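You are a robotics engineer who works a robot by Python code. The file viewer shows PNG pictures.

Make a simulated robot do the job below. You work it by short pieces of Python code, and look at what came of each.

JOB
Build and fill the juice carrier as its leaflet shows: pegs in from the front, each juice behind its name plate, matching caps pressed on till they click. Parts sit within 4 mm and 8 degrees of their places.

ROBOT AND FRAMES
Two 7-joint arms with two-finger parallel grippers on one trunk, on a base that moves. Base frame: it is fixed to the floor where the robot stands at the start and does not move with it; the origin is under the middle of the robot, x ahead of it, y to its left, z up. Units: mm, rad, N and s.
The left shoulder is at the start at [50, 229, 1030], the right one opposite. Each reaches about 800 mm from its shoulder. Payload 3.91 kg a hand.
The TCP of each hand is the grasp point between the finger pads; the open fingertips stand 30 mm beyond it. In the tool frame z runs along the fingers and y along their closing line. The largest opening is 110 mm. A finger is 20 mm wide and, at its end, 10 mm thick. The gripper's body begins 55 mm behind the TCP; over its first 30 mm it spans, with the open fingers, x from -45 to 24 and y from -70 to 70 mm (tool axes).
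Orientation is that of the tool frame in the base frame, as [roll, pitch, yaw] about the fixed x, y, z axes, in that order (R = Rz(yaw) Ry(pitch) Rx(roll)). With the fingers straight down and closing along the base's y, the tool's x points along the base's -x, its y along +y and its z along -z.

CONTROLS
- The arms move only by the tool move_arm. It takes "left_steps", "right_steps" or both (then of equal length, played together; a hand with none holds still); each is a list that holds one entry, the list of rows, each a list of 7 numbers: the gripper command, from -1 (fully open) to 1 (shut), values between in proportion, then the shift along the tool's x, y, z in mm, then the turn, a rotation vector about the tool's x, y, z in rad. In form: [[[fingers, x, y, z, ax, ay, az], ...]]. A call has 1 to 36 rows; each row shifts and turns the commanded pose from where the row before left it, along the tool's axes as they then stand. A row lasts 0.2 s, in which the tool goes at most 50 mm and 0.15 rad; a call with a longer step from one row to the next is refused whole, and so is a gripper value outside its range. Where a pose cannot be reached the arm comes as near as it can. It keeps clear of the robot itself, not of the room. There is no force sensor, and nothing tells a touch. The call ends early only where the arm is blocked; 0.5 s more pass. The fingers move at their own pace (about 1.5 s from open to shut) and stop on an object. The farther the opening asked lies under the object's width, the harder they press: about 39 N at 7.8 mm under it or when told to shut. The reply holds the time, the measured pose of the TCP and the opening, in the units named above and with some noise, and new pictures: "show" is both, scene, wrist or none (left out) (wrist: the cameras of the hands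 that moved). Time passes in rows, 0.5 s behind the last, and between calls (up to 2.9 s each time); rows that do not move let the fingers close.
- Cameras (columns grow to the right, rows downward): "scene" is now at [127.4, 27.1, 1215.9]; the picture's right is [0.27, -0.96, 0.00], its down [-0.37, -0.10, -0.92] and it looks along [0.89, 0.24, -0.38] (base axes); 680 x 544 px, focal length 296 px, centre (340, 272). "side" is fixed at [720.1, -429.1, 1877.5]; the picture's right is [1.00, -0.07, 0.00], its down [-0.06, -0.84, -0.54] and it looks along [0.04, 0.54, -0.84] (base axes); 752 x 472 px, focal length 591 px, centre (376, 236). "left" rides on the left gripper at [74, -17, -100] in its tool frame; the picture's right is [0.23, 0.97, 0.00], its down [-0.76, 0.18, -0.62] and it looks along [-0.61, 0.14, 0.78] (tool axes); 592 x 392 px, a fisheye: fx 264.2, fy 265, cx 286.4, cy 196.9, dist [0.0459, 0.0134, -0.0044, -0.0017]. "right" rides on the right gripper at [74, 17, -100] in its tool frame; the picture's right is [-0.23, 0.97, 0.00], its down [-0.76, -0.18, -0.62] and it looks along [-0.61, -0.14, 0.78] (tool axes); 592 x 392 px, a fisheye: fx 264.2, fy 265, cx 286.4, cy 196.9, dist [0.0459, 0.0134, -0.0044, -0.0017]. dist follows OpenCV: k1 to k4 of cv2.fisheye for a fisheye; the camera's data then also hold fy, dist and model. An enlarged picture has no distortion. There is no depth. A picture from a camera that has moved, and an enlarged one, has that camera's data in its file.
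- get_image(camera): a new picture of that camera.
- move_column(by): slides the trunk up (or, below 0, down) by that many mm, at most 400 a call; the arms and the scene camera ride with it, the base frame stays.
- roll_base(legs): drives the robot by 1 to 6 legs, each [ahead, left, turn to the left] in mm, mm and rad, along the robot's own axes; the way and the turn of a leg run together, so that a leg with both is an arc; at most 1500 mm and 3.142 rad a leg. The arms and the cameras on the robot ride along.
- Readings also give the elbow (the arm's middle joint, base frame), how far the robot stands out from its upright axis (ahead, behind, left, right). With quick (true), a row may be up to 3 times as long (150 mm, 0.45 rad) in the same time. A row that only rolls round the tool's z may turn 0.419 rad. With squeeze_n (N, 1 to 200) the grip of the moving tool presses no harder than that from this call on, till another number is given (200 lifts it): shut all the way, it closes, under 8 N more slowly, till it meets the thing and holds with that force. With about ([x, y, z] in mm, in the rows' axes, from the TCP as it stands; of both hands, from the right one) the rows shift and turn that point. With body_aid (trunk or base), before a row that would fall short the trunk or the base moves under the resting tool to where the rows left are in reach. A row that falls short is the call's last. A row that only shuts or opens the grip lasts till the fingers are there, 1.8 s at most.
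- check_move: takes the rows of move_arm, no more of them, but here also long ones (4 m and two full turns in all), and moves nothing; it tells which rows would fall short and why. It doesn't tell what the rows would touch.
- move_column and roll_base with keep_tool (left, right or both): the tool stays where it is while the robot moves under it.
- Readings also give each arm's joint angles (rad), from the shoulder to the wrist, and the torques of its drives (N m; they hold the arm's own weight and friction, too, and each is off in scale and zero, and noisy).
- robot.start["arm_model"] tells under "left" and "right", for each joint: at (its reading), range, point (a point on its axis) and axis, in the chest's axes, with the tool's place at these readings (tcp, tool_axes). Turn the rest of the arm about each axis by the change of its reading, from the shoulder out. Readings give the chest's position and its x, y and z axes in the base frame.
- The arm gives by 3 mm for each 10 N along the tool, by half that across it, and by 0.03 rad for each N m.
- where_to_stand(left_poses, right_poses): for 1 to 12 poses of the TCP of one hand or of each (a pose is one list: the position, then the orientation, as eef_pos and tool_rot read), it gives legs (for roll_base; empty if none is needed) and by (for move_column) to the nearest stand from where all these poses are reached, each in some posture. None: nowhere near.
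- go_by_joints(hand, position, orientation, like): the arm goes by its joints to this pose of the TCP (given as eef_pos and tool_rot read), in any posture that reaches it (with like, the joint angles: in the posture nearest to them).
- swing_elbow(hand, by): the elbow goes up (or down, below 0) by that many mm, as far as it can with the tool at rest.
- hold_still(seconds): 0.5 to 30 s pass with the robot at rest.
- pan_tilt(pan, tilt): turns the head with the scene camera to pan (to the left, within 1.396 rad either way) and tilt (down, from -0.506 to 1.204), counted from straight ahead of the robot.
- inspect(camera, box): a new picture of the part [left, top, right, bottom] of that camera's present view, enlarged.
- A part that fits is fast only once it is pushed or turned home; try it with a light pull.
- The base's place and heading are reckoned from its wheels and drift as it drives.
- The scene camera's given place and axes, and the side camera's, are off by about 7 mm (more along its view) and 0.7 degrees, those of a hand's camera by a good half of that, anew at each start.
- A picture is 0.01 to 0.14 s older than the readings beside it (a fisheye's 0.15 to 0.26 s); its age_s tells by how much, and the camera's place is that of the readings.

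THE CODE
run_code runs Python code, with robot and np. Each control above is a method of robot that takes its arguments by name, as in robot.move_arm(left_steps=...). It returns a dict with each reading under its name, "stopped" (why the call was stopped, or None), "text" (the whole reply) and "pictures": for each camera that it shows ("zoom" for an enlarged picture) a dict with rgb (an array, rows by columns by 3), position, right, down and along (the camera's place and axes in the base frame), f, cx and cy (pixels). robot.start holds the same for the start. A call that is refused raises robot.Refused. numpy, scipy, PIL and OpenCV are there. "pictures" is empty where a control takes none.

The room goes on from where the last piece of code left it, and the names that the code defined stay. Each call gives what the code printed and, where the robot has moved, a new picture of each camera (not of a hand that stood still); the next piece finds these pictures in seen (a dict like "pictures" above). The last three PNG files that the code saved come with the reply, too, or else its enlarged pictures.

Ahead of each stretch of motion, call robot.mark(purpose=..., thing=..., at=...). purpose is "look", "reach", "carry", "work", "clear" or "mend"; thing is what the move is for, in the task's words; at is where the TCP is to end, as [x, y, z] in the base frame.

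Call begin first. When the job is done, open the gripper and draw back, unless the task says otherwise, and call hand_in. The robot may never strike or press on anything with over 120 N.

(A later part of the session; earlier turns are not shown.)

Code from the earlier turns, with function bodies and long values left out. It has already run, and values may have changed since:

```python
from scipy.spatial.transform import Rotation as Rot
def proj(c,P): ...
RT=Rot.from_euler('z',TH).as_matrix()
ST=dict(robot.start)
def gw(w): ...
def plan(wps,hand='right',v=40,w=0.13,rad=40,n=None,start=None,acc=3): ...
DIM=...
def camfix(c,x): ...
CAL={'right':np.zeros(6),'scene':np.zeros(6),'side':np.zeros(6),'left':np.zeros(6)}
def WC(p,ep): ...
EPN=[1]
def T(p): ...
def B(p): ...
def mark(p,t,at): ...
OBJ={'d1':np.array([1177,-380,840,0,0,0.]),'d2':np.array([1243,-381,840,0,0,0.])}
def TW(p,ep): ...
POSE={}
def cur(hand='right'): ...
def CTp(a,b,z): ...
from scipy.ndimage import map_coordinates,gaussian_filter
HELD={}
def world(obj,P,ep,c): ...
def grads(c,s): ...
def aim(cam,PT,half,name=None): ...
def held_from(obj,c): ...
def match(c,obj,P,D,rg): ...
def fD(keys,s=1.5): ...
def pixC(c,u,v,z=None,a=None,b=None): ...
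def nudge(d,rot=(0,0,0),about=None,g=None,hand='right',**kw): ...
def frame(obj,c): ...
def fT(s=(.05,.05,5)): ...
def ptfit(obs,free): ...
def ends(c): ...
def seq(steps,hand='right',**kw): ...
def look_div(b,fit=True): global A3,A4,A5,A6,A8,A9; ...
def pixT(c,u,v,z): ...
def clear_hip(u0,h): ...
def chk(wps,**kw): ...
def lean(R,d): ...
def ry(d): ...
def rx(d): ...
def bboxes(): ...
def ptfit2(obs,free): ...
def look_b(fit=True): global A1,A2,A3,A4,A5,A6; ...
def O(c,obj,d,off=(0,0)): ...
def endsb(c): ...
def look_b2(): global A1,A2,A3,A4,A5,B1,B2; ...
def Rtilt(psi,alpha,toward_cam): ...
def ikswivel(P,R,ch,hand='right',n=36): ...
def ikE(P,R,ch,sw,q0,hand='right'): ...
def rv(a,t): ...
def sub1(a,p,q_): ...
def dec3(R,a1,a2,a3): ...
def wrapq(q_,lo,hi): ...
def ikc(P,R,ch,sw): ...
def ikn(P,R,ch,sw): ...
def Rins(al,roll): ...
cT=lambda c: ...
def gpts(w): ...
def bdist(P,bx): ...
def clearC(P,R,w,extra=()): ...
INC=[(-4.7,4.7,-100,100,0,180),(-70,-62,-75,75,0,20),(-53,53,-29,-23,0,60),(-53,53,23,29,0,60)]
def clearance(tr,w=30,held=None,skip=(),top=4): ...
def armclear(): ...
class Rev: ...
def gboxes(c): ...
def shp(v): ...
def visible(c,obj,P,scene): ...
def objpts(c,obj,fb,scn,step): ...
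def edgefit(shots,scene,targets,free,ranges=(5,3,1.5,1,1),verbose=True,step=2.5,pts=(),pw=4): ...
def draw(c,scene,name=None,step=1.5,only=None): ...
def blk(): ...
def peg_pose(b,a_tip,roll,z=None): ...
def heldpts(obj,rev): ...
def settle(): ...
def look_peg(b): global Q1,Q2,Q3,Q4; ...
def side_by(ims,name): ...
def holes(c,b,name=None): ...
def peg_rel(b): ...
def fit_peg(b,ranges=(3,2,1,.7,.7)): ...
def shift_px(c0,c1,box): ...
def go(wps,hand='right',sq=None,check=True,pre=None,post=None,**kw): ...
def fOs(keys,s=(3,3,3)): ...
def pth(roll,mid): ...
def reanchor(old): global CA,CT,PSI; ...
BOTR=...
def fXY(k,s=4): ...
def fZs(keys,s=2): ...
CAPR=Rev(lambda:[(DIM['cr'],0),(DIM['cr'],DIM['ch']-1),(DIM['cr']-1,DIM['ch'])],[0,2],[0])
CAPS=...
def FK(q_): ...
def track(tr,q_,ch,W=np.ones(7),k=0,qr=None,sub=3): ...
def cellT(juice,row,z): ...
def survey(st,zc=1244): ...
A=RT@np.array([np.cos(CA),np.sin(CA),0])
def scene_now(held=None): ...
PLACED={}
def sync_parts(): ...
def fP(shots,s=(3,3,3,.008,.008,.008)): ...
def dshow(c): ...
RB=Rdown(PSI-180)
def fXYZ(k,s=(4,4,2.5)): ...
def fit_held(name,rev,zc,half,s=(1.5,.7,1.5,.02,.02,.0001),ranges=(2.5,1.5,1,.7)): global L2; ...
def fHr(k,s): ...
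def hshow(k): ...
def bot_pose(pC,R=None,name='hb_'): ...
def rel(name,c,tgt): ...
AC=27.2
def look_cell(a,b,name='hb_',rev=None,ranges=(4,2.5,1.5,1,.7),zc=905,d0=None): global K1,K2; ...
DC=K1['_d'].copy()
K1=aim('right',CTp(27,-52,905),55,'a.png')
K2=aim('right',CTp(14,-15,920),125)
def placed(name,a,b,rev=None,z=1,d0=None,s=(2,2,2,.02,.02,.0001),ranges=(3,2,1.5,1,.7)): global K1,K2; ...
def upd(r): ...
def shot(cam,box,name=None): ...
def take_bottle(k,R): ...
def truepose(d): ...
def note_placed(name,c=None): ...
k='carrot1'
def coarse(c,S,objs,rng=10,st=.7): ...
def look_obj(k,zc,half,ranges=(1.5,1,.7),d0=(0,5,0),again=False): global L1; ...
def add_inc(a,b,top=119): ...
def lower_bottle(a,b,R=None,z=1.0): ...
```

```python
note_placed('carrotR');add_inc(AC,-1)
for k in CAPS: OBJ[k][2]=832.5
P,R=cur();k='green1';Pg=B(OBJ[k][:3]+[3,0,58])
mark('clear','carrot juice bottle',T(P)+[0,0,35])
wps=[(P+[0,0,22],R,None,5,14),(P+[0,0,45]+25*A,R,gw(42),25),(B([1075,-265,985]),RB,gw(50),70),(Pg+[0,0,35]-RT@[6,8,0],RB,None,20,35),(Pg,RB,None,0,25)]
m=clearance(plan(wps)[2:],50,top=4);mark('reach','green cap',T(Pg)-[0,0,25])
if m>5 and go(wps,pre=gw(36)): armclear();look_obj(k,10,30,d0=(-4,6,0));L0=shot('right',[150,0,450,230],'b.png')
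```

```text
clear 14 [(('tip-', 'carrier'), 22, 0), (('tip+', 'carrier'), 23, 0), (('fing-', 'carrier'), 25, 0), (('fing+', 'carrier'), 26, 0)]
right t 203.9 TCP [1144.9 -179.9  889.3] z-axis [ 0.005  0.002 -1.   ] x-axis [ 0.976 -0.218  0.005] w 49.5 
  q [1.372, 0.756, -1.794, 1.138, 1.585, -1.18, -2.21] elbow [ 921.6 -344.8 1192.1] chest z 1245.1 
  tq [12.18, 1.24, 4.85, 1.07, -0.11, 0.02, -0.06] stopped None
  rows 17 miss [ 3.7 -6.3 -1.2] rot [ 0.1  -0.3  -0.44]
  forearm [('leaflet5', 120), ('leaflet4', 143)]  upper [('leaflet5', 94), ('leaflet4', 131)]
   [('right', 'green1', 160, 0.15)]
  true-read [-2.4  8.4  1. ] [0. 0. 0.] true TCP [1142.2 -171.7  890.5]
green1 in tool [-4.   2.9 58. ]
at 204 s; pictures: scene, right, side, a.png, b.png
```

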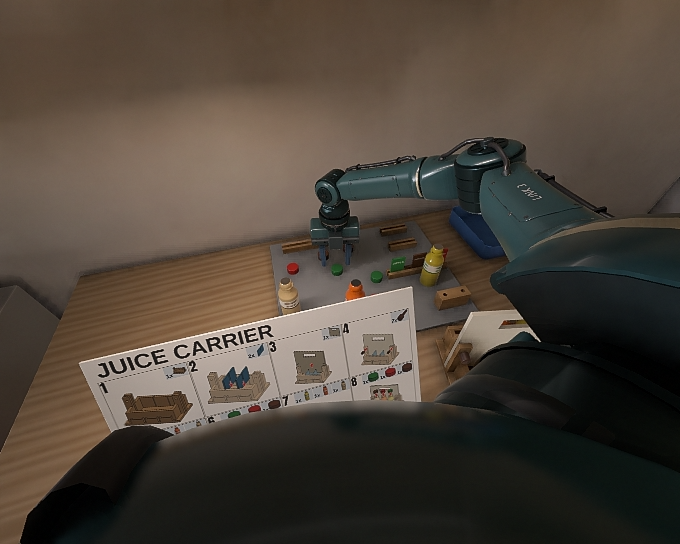

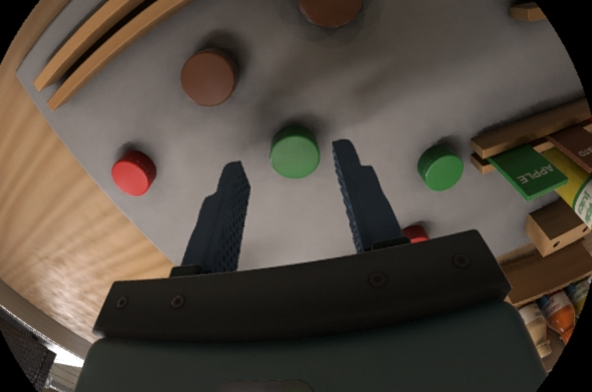

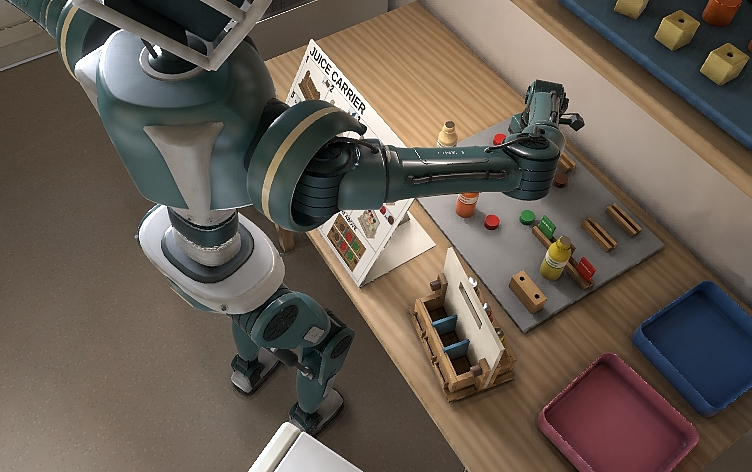

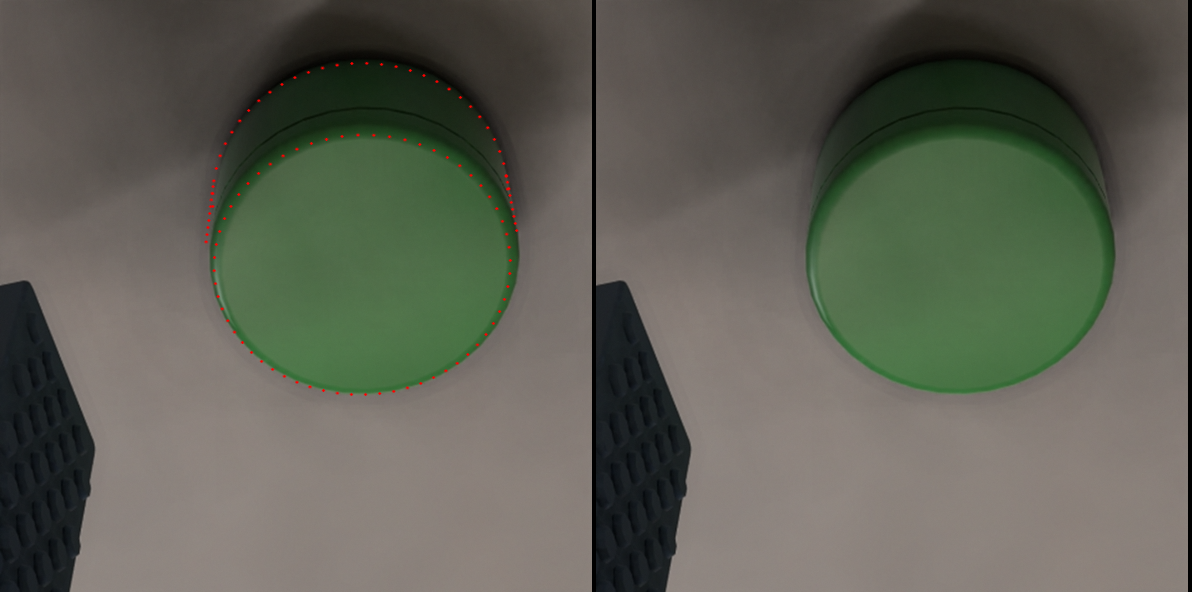

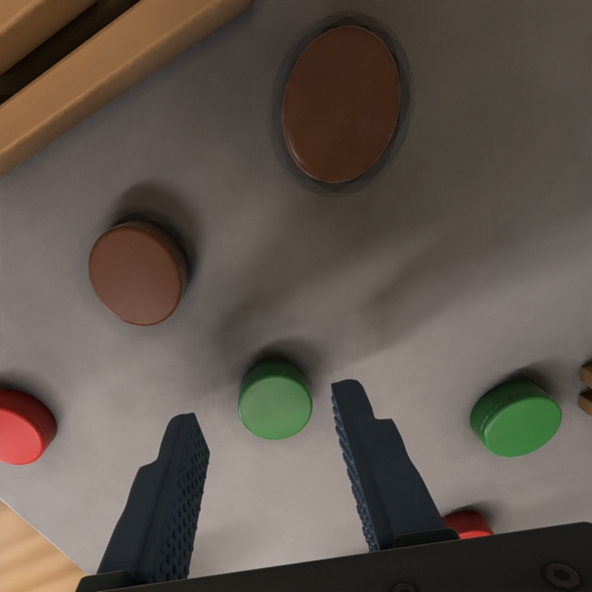

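```python
DIM.update(cr=15.4,ch=15,cs=11,cf=1.2)
CAPR.prof=lambda:[(DIM['cr'],0),(DIM['cr'],DIM['cs']),(DIM['cr'],DIM['ch']-DIM['cf']),(DIM['cr']-.3*DIM['cf'],DIM['ch']-.3*DIM['cf']),(DIM['cr']-DIM['cf'],DIM['ch'])]
CAPR.rings=[0,1,3];CAPR.sides=[0,1]
La=aim('right',OBJ['green2'][:3]+[0,0,8],28);Lb=aim('right',OBJ['red1'][:3]+[0,0,8],28);Lc=aim('right',OBJ['brown1'][:3]+[0,0,8],28);Ld=aim('scene',OBJ['green1'][:3]+[0,0,30],60)
S={k:CAPR for k in CAPS};sh=[L1,L0,La,Lb,Lc];g=fP(sh,(4,4,1.5,.003,.003,.006));g[1](L1['_d'].copy())
for k_,c in (('green2',La),('red1',Lb),('brown1',Lc)): s=coarse(c,S,[k_],6,.5);print(k_,s);OBJ[k_][:3]+=s
d=edgefit(sh,S,['green1','green2','red1','brown1','brown2'],[g,fD(['cr','ch','cs'],1)]+[fXY(k_,1.5) for k_ in ('green2','red1','brown1','brown2')],ranges=(1.5,1,.7,.5),step=3)
dshow(L1);print({k:round(DIM[k],2) for k in ['cr','ch','cs']},{k:np.round(OBJ[k][:2],1) for k in CAPS},held_from('green1',L1)[:3])
side_by([draw(c,S) for c in (L1,La,Lb)],'a.png');side_by([draw(Lc,S),draw(Ld,S)],'b.png')
```

```text
green2 [-2.  1.  0.]
red1 [3.5 0.  0. ]
brown1 [ 1.5 -1.5  0. ]
   [('right', 'green1', 285, 0.12), ('right', 'green1', 255, 0.25), ('right', 'green2', 288, 0.2), ('right', 'red1', 171, 0.2), ('right', 'brown1', 288, 0.28), ('right', 'brown2', 179, 0.26), ('right', 'green2', 292, 0.12), ('right', 'red1', 283, 0.12), ('right', 'brown1', 280, 0.1)]
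  true-read [-2.6  8.7  1.5] [-0.03  0.02  0.01] true TCP [1142.  -171.4  891. ]
{'cr': 15.52, 'ch': 15.28, 'cs': 11.29} {'red1': array([1176.4,  -61. ]), 'brown1': array([1203.5, -151.6]), 'brown2': array([1214.1, -225.1]), 'green1': array([1138.1, -173.6]), 'green2': array([1084.2, -264.8]), 'red2': array([1014.1, -235.8])} [-3.66   3.087 58.471]
at 204 s; pictures: a.png, b.png
```

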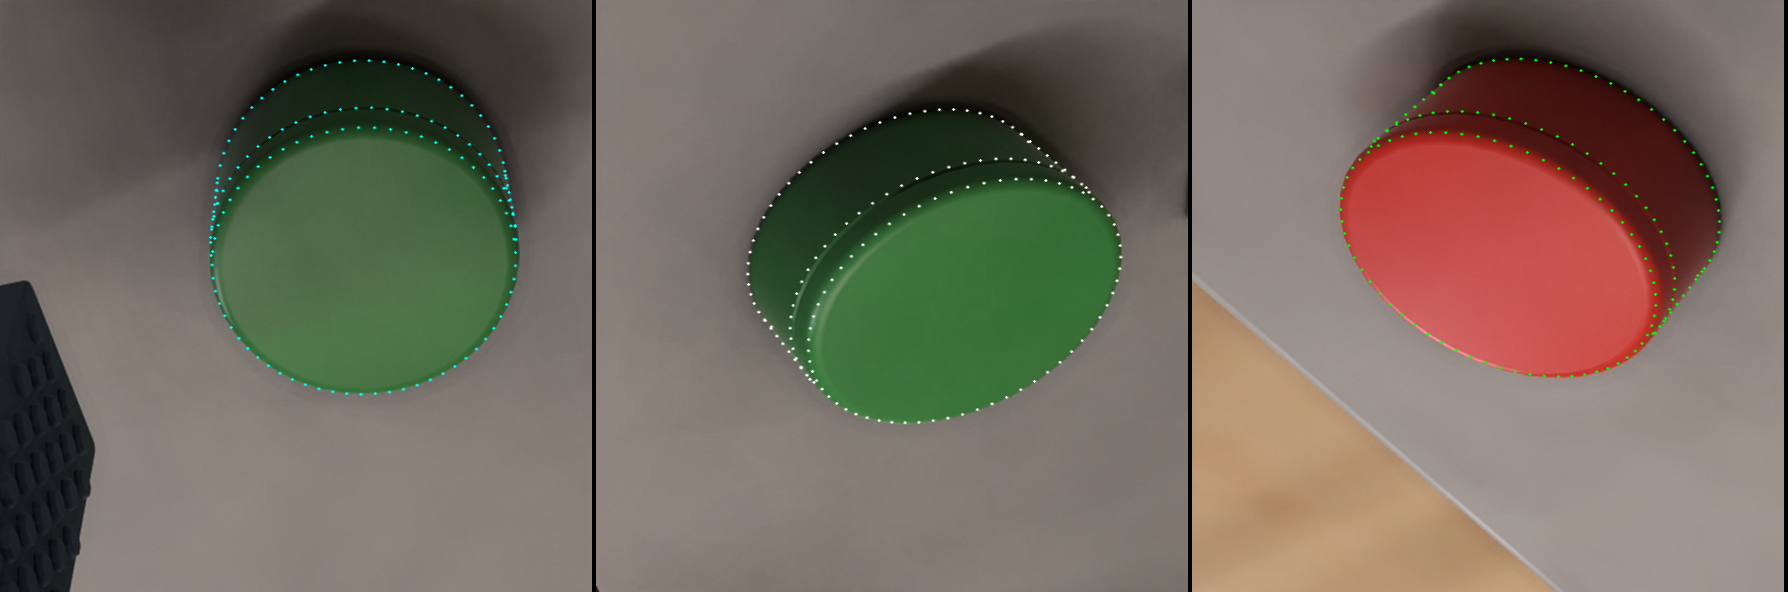

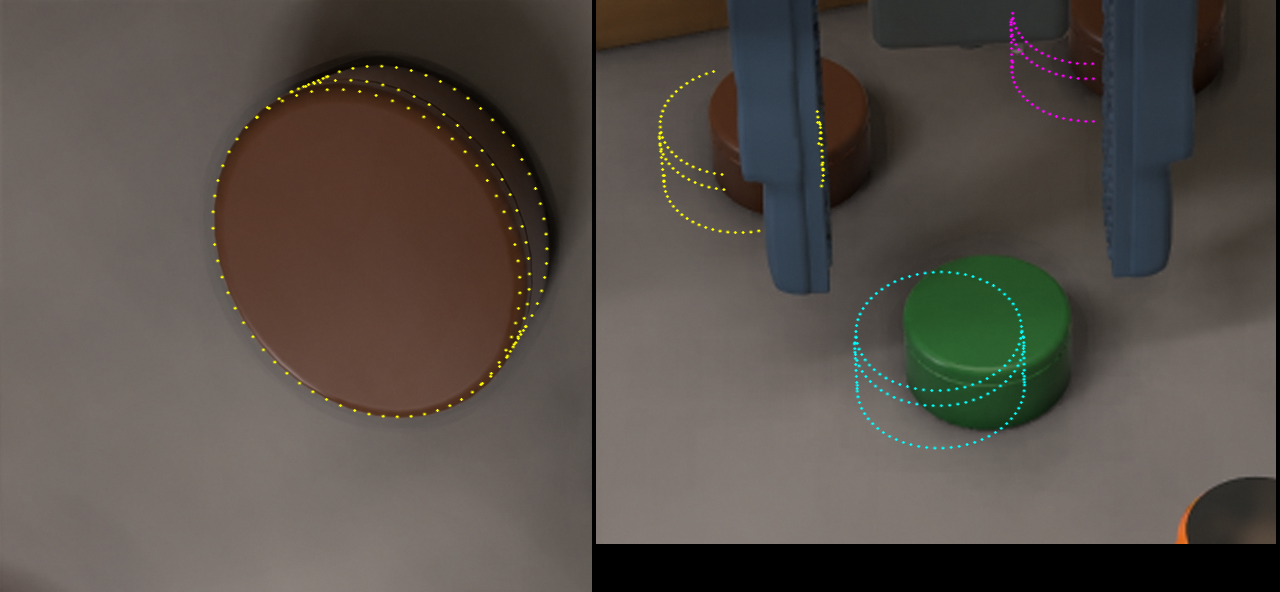

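```python
POSE['right']=L1['tcp']
def take_cap(k,R):
    P,_=cur();h=np.array([0,0,32.5]);Pg=B(OBJ[k][:3])-R@h
    if R[2,2]>-.9999: Pg=B(OBJ[k][:3]+[0,0,8])-R@np.array([0,0,25.2])
    go([(Pg+[0,0,15],R,None,3,10),(Pg,R,None,0,8)],post=1,sq=38)
    HELD['hc']=np.r_[R.T@(B(OBJ[k][:3])-Pg),Rot.from_matrix(R.T).as_rotvec()];fit_held('hc',CAPR,8,30,s=(1.5,.4,1.5,.005,.01,.0001));w=ST['right_gripper_width']
    if not 28<w<32: print('GRIP?',w);return False
    del CAPS[k];return True
take_cap('green1',RB)
```

```text
right t 206.5 TCP [1138.3 -183.   864.6] z-axis [-0.006 -0.005 -1.   ] x-axis [ 0.976 -0.216 -0.005] w 29.5 
  q [1.332, 0.733, -1.824, 1.105, 1.592, -1.133, -2.217] elbow [ 921.1 -338.7 1184.5] chest z 1245.4 
  tq [12.14, 0.91, 4.43, 0.65, -0.03, -0.07, -0.12] stopped None
  rows 7 miss [ 0.2 -9.4 -0.4] rot [-0.26  0.33 -0.31]
   [('right', 'hc', 173, 0.07)]
  held hc [ 2.54  0.12 32.82] axis lean (x,y) deg [0.15 0.  ]
at 207 s; pictures: scene, right, side, a.png
```

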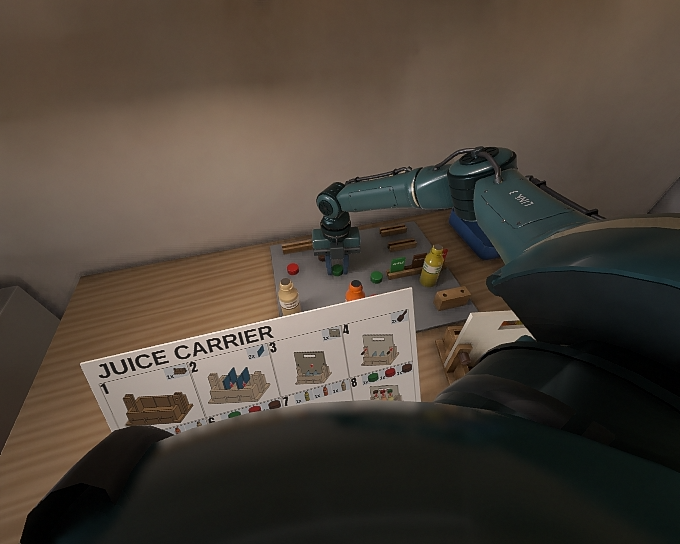

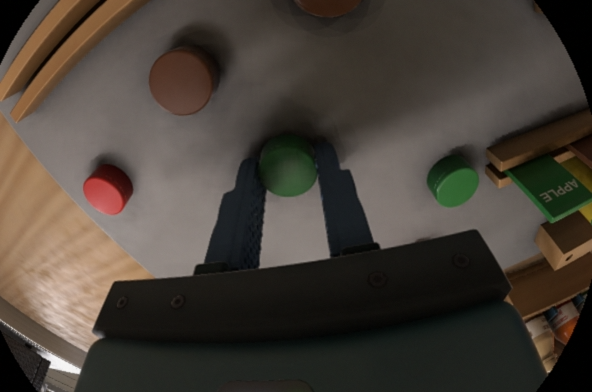

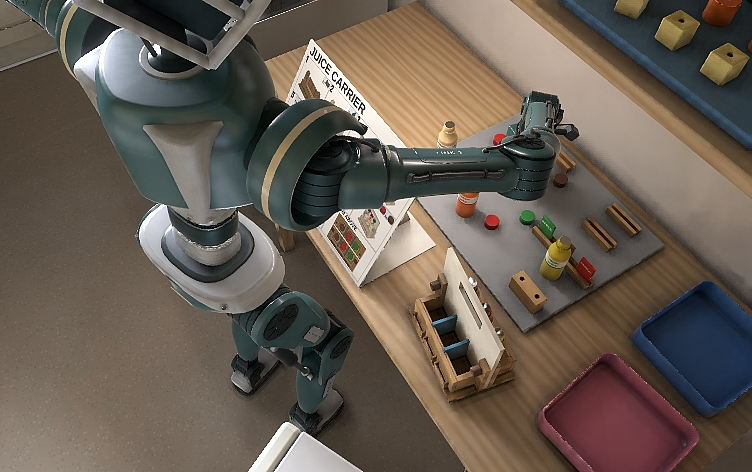

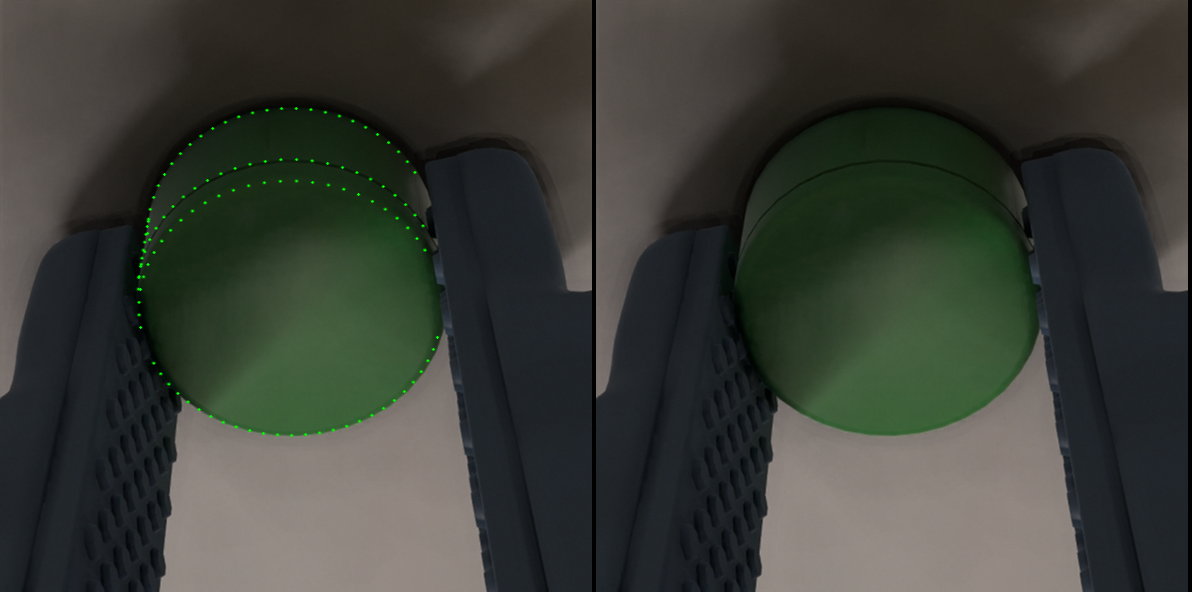

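```python
CAPON={}
def look_cap(bk,d0=None,ranges=(2,1.5,1,.7,.5),held='hc',co=True):
    global K1,K2,K3
    a,b,_=WC(TW(OBJ[bk][:3],EPN[0]),EPN[0]);settle();K1=aim('right',CTp(a,b,938),36);K2=aim('right',CTp(a*.7,b*.3,925),105);K3=aim('right',CTp(a,b*.6,925),65)
    S=scene_now((held,CAPR) if held else None);row=[k for k in PLACED if k[-1]==bk[-1] and PLACED[k] is BOTR];caps=[k for k in PLACED if k[-2:]==bk[-1]+'c']
    sh=[K1,K2,K3];g=fP(sh,(4,4,4,.004,.004,.006))
    if d0 is not None: g[1](d0.copy())
    if co: s=coarse(K2,S,['C','D1','D2']+row,6,.6);g[1](K1['_d']-np.r_[RT@s,0,0,0])
    tg=['C','D1','D2','BD']+row+([held] if held else [])
    edgefit(sh,S,tg,[g,fZs(row,.5)]+[fXY(k,1) for k in row]+([fHr(held,(.5,.3,.5,.005,.005,.0001))] if held else []),ranges=ranges,step=3,verbose=False)
    dshow(K1);POSE['right']=K1['tcp'];side_by([draw(K1,S,only=tg),draw(K2,S,only=tg)],'a.png');side_by([K1['rgb'],K2['rgb']],'b.png')
    pb=WC(frame(bk,K1)[1],K1['ep']);print('  bottle',np.round(pb,2))
    if held: hshow(held);p,ax=rel(held,K1,pb[:2]);print('  cap base over bottle foot',round(p[2]-pb[2],2));return pb,p
truepose((0,7,0));P,R=cur();Ph,Rh=bot_pose([28,-52,134],name='hc')
wps=[(P+[0,0,30],R,None,15,20),(B([1085,-250,1000]),R,None,70),(Ph+[0,0,14]+50*A,Rh,None,35,40),(Ph,Rh,None,0,18)]
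m=clearance(plan(wps)[2:],30,heldpts('hc',CAPR),top=5)
mark('carry','green cap',cellT('apple','rear',969))
if m>5 and go(wps): armclear();look_cap('appleR',d0=DC*[1,1,1,.5,.5,1])
```

```text
clear 16 [(('held', 'carrier'), 8, 15), (('fing+', 'carrier'), 10, 15), (('fing-', 'carrier'), 10, 15), (('tip+', 'carrier'), 11, 15), (('tip-', 'carrier'), 11, 15)]
right t 211.1 TCP [ 817.5 -477.4  995.1] z-axis [ 0.006 -0.003 -1.   ] x-axis [ 0.978 -0.21   0.006] w 29.5 
  q [1.59, 2.321, -1.796, 2.203, 1.431, -1.403, -2.721] elbow [ 522.6 -517.9 1236. ] chest z 1245.1 
  tq [-4.68, -1.02, 5.08, 1.28, 0.1, -0.11, -0.17] stopped None
  rows 18 miss [ 0.3 -6.6 -1.9] rot [-0.16 -0.18  0.05]
  forearm [('board', 128), ('shelf', 188)]  upper [('leaflet5', 186), ('leaflet4', 201)]
  true-read [ 3.3  2.3 -0.4] [-0.02  0.12  0.48] true TCP [ 821.1 -475.6  994.6]
  bottle [ 27.28 -51.53   1.28]
  held hc [ 2.66  0.12 32.95] axis lean (x,y) deg [ 0.13 -0.  ]
  in carrier [ 32.97 -55.92 131.47] err [ 5.69 -4.39] lean (a,b) deg [-0.09  0.16]
  cap base over bottle foot 130.19
at 212 s; pictures: scene, right, side, a.png, b.png
```

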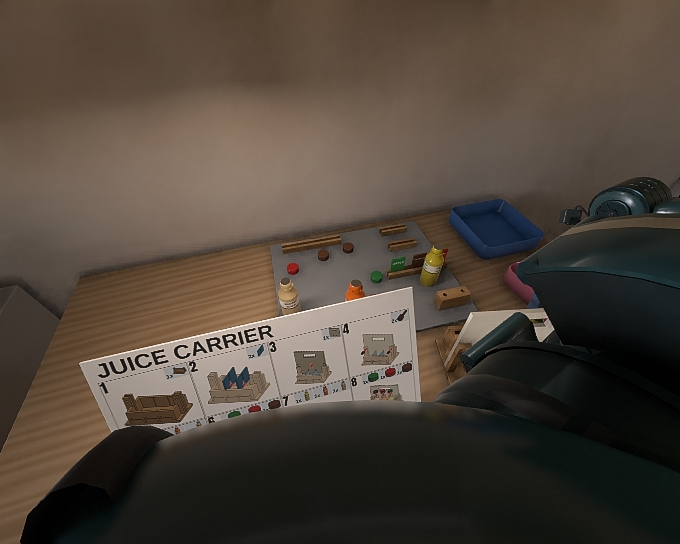

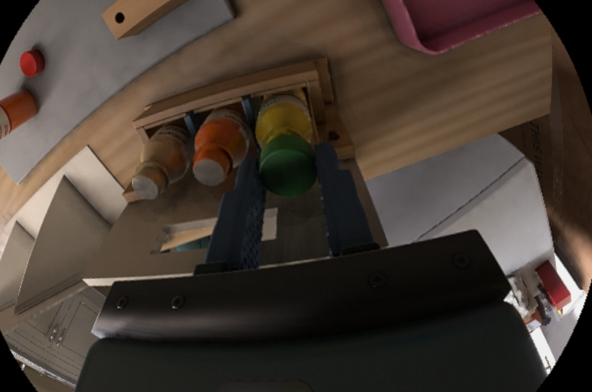

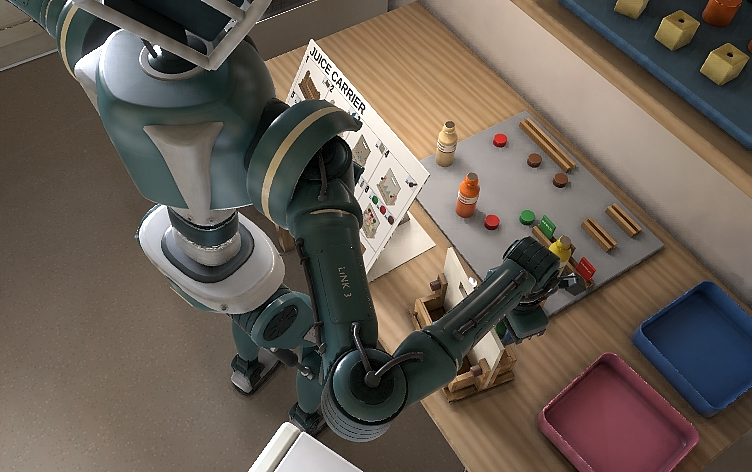

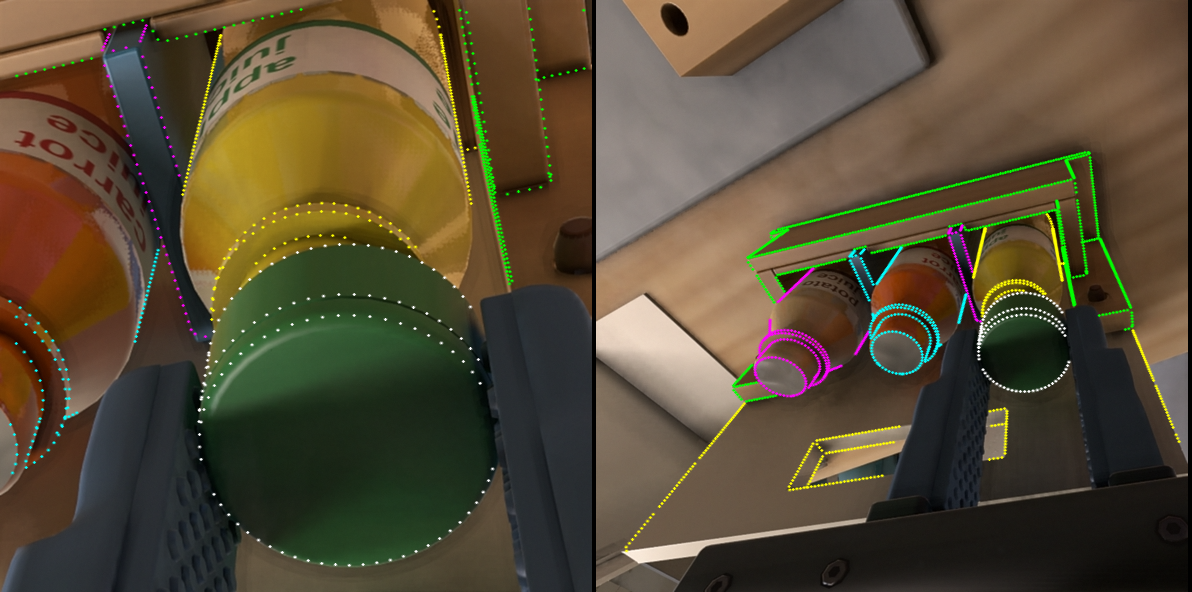

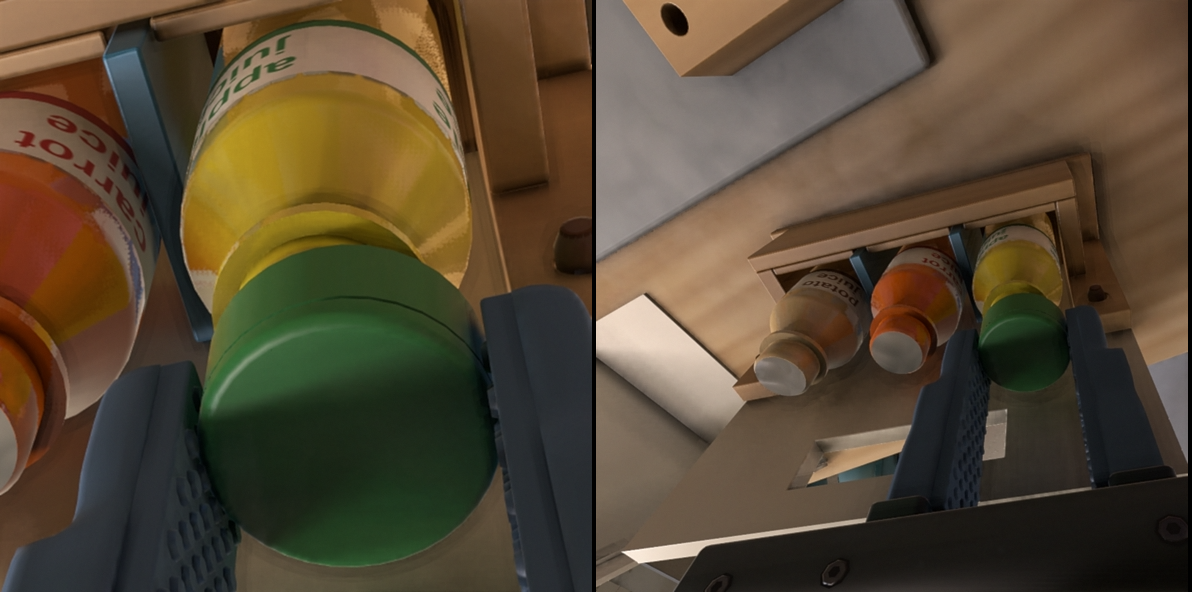

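```python
def botC(bk): return WC(TW(OBJ[bk][:3],EPN[0]),EPN[0])
pb=botC('appleR')
go([(*bot_pose(pb+[0,0,123],name='hc'),None,2,6),(*bot_pose(pb+[0,0,120.5],name='hc'),None,0,4)])
pb,pc=look_cap('appleR',d0=K1['_d'])
```

```text
right t 212.6 TCP [ 812.6 -471.4  985. ] z-axis [ 0.007  0.008 -1.   ] x-axis [ 0.976 -0.217  0.005] w 29.5 
  q [1.585, 2.335, -1.834, 2.225, 1.41, -1.368, -2.702] elbow [ 518.4 -519.5 1237.2] chest z 1245.1 
  tq [-4.95, 0.01, 4.57, 2.19, -0.03, 0.06, -0.16] stopped None
  rows 4 miss [-3.8 -1.2  0.1] rot [ 0.5  -0.28 -0.39]
  true-read [ 2.   2.7 -0.2] [-0.24  0.09  0.52] true TCP [ 814.5 -468.8  985. ]
  bottle [ 27.35 -51.74   1.55]
  held hc [ 2.7   0.14 32.57] axis lean (x,y) deg [0.12 0.02]
  in carrier [ 25.24 -50.42 122.24] err [-2.11  1.32] lean (a,b) deg [-0.15 -0.32]
  cap base over bottle foot 120.69
at 213 s; pictures: scene, right, side, a.png, b.png
```

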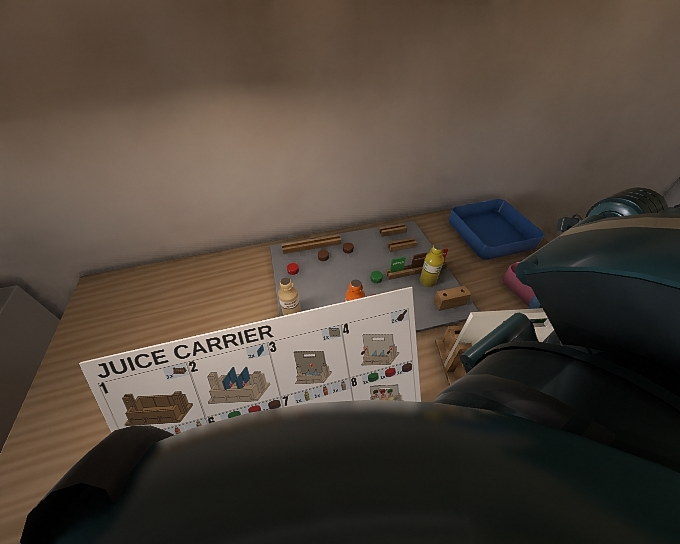

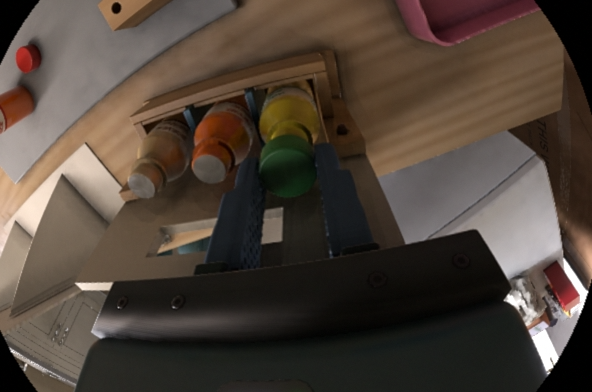

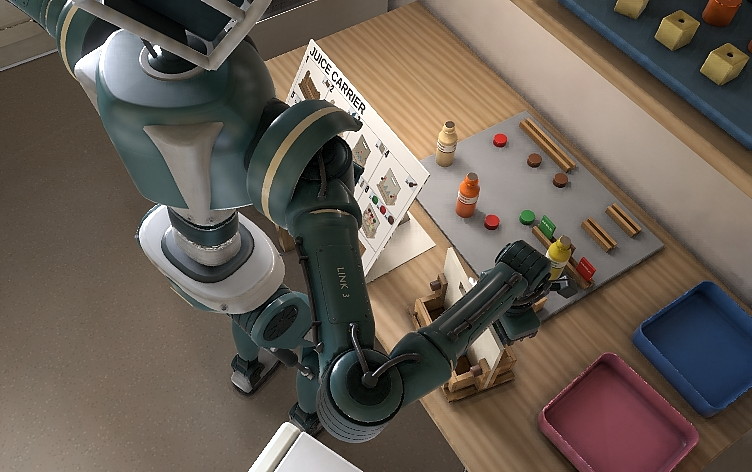

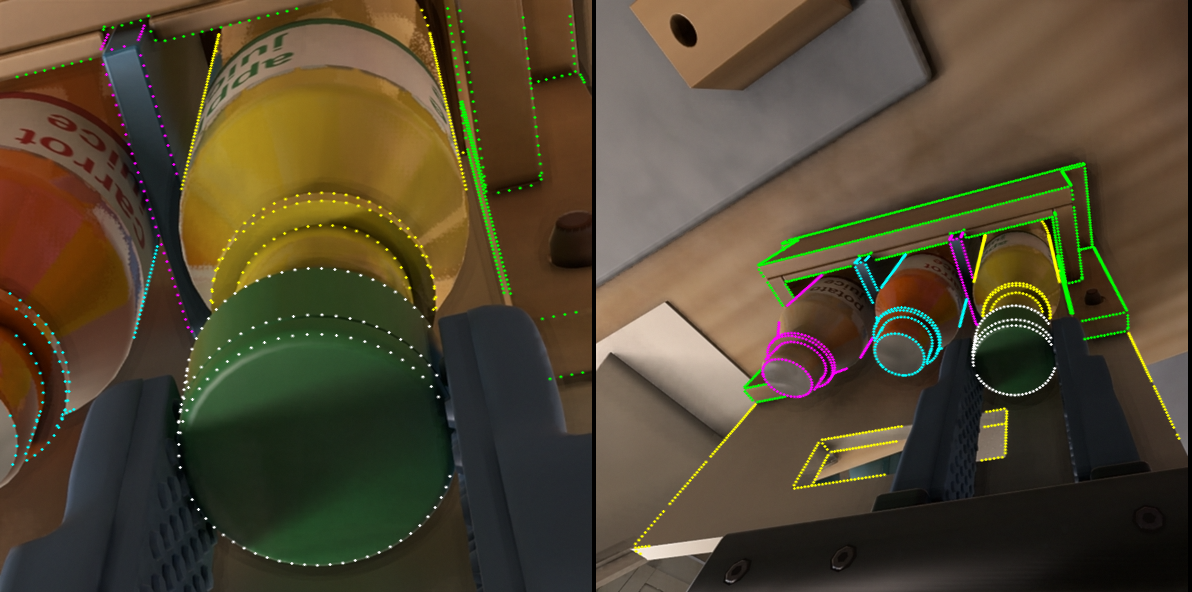

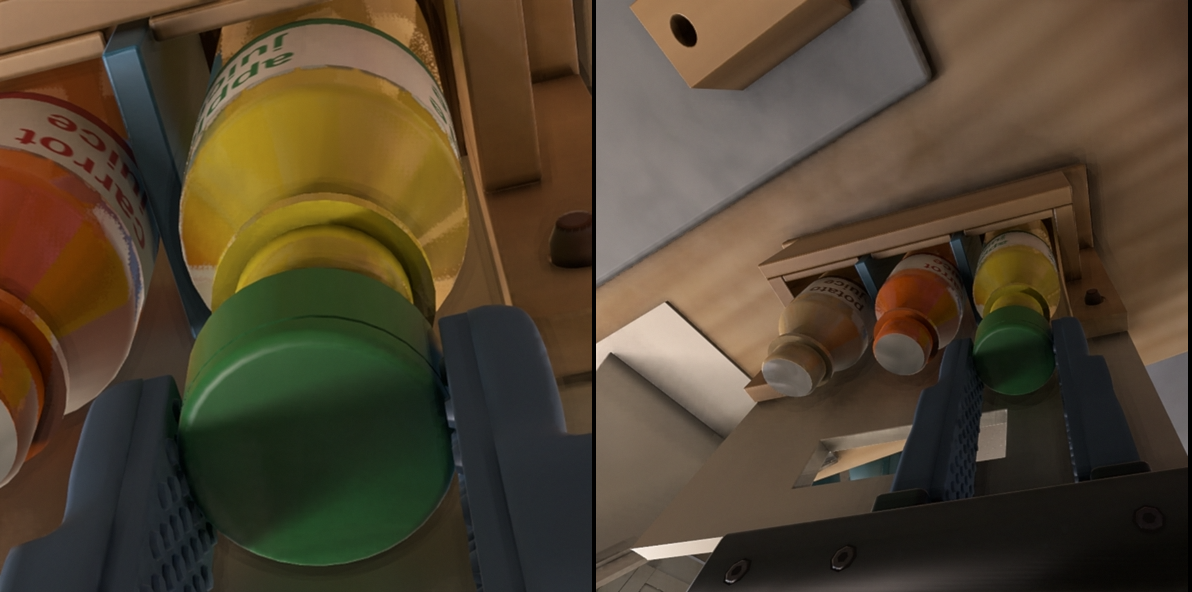

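```python
go([(*bot_pose(pb+[0,0,119.3],name='hc'),None,0,2)])
pb,pc=look_cap('appleR',d0=K1['_d'])
```

```text
right t 214.0 TCP [ 815.3 -472.5  983. ] z-axis [ 0.006 -0.002 -1.   ] x-axis [ 0.976 -0.218  0.006] w 29.5 
  q [1.6, 2.325, -1.841, 2.217, 1.4, -1.381, -2.698] elbow [ 522.4 -516.2 1235.1] chest z 1245.2 
  tq [-4.7, -0.78, 4.86, 1.82, 0.0, -0.02, -0.05] stopped None
  rows 3 miss [-1.2 -2.1 -0.6] rot [-0.05 -0.21 -0.42]
  true-read [2.1 2.1 0.4] [-0.17  0.12  0.55] true TCP [ 817.3 -470.4  983.3]
  bottle [ 27.39 -51.72   1.78]
  held hc [ 2.78  0.16 32.4 ] axis lean (x,y) deg [0.1  0.05]
  in carrier [ 28.35 -51.65 120.68] err [0.96 0.07] lean (a,b) deg [-0.16  0.19]
  cap base over bottle foot 118.9
at 215 s; pictures: scene, right, side, a.png, b.png
```

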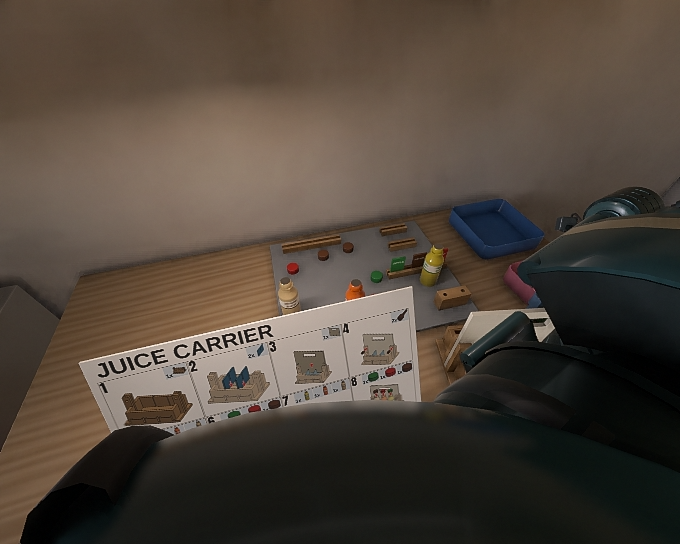

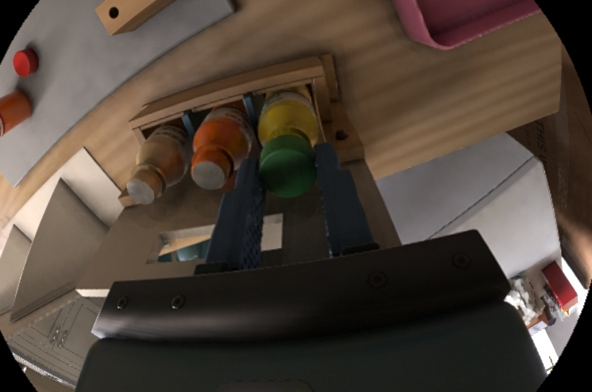

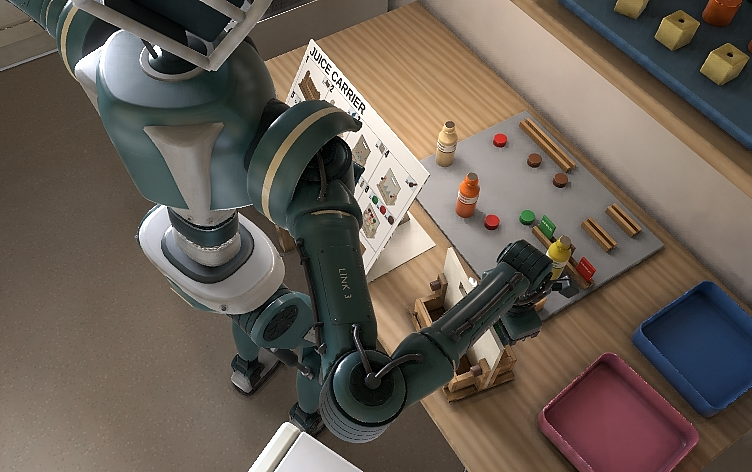

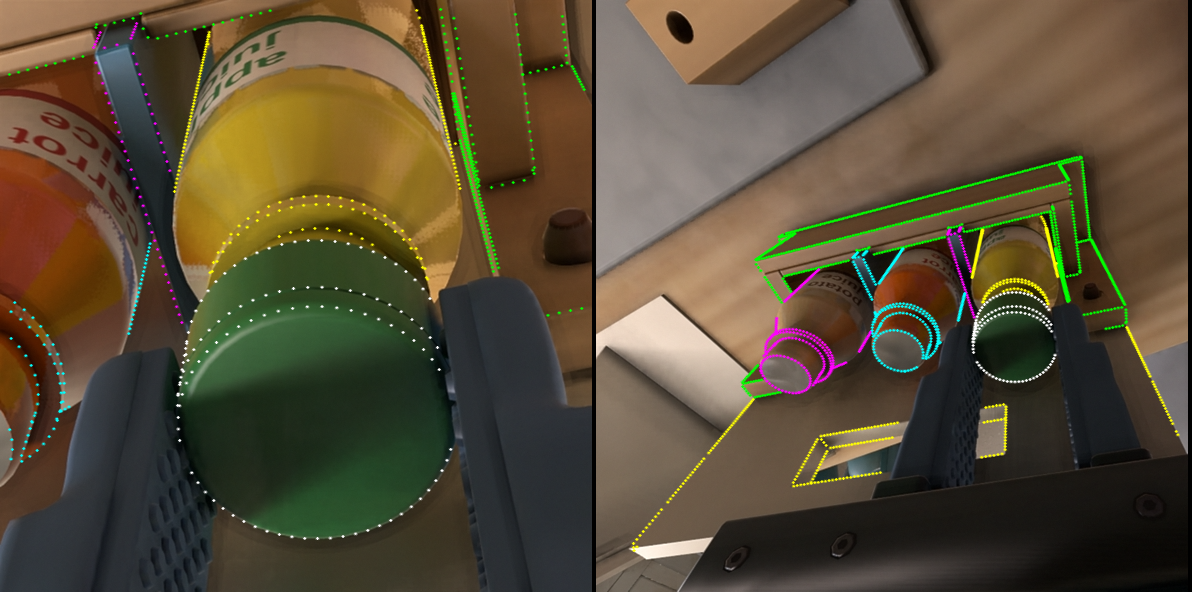

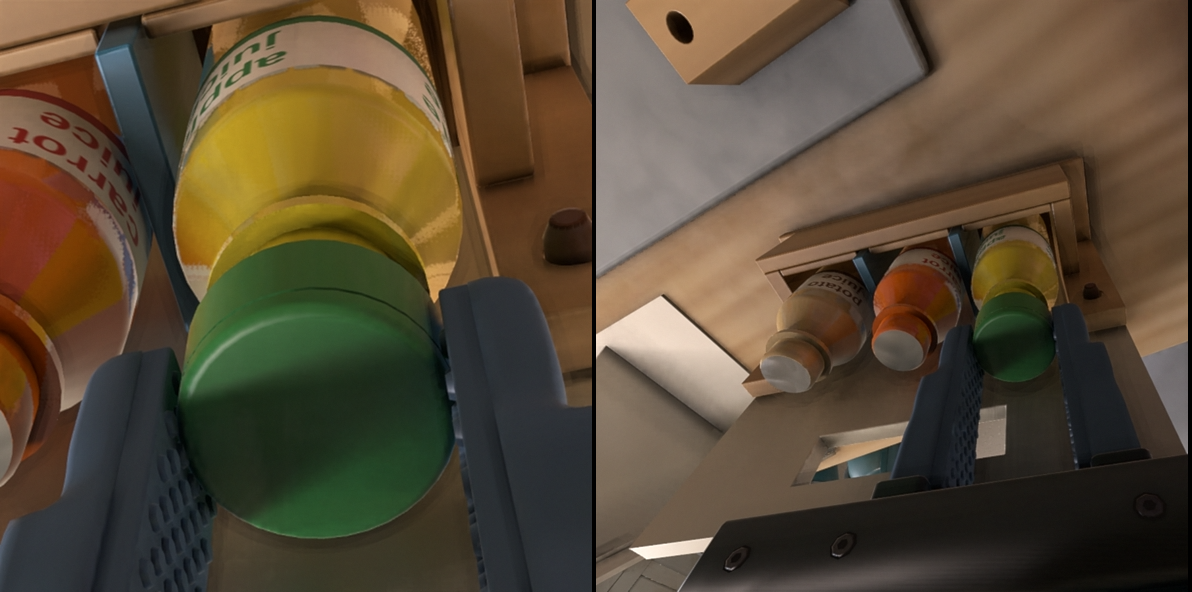

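```python
mark('work','green cap',cellT('apple','rear',969))
go([(*bot_pose(pb+[.4,0,118],name='hc'),None,0,2),(*bot_pose(pb+[.4,0,109],name='hc'),None,0,3)])
pb,pc=look_cap('appleR',d0=K1['_d'])
```

```text
right t 216.1 TCP [ 813.6 -473.3  974.4] z-axis [-0.003 -0.    -1.   ] x-axis [ 0.975 -0.223 -0.003] w 29.5 
  q [1.595, 2.313, -1.876, 2.201, 1.386, -1.354, -2.686] elbow [ 525.7 -521.7 1234.9] chest z 1245.2 
  tq [-4.04, -0.81, 4.94, 1.81, 0.05, 0.0, -0.16] stopped None
  rows 6 miss [-3.2 -2.9  1.1] rot [ 0.05  0.29 -0.74]
  true-read [ 3.3  2.2 -1.4] [-0.08  0.2   0.38] true TCP [ 817.  -471.   973.1]
  bottle [ 27.04 -51.77   2.11]
  held hc [ 2.85  0.21 32.27] axis lean (x,y) deg [0.12 0.07]
  in carrier [ 27.94 -52.37 110.63] err [ 0.9 -0.6] lean (a,b) deg [0.46 0.1 ]
  cap base over bottle foot 108.52
at 217 s; pictures: scene, right, side, a.png, b.png
```

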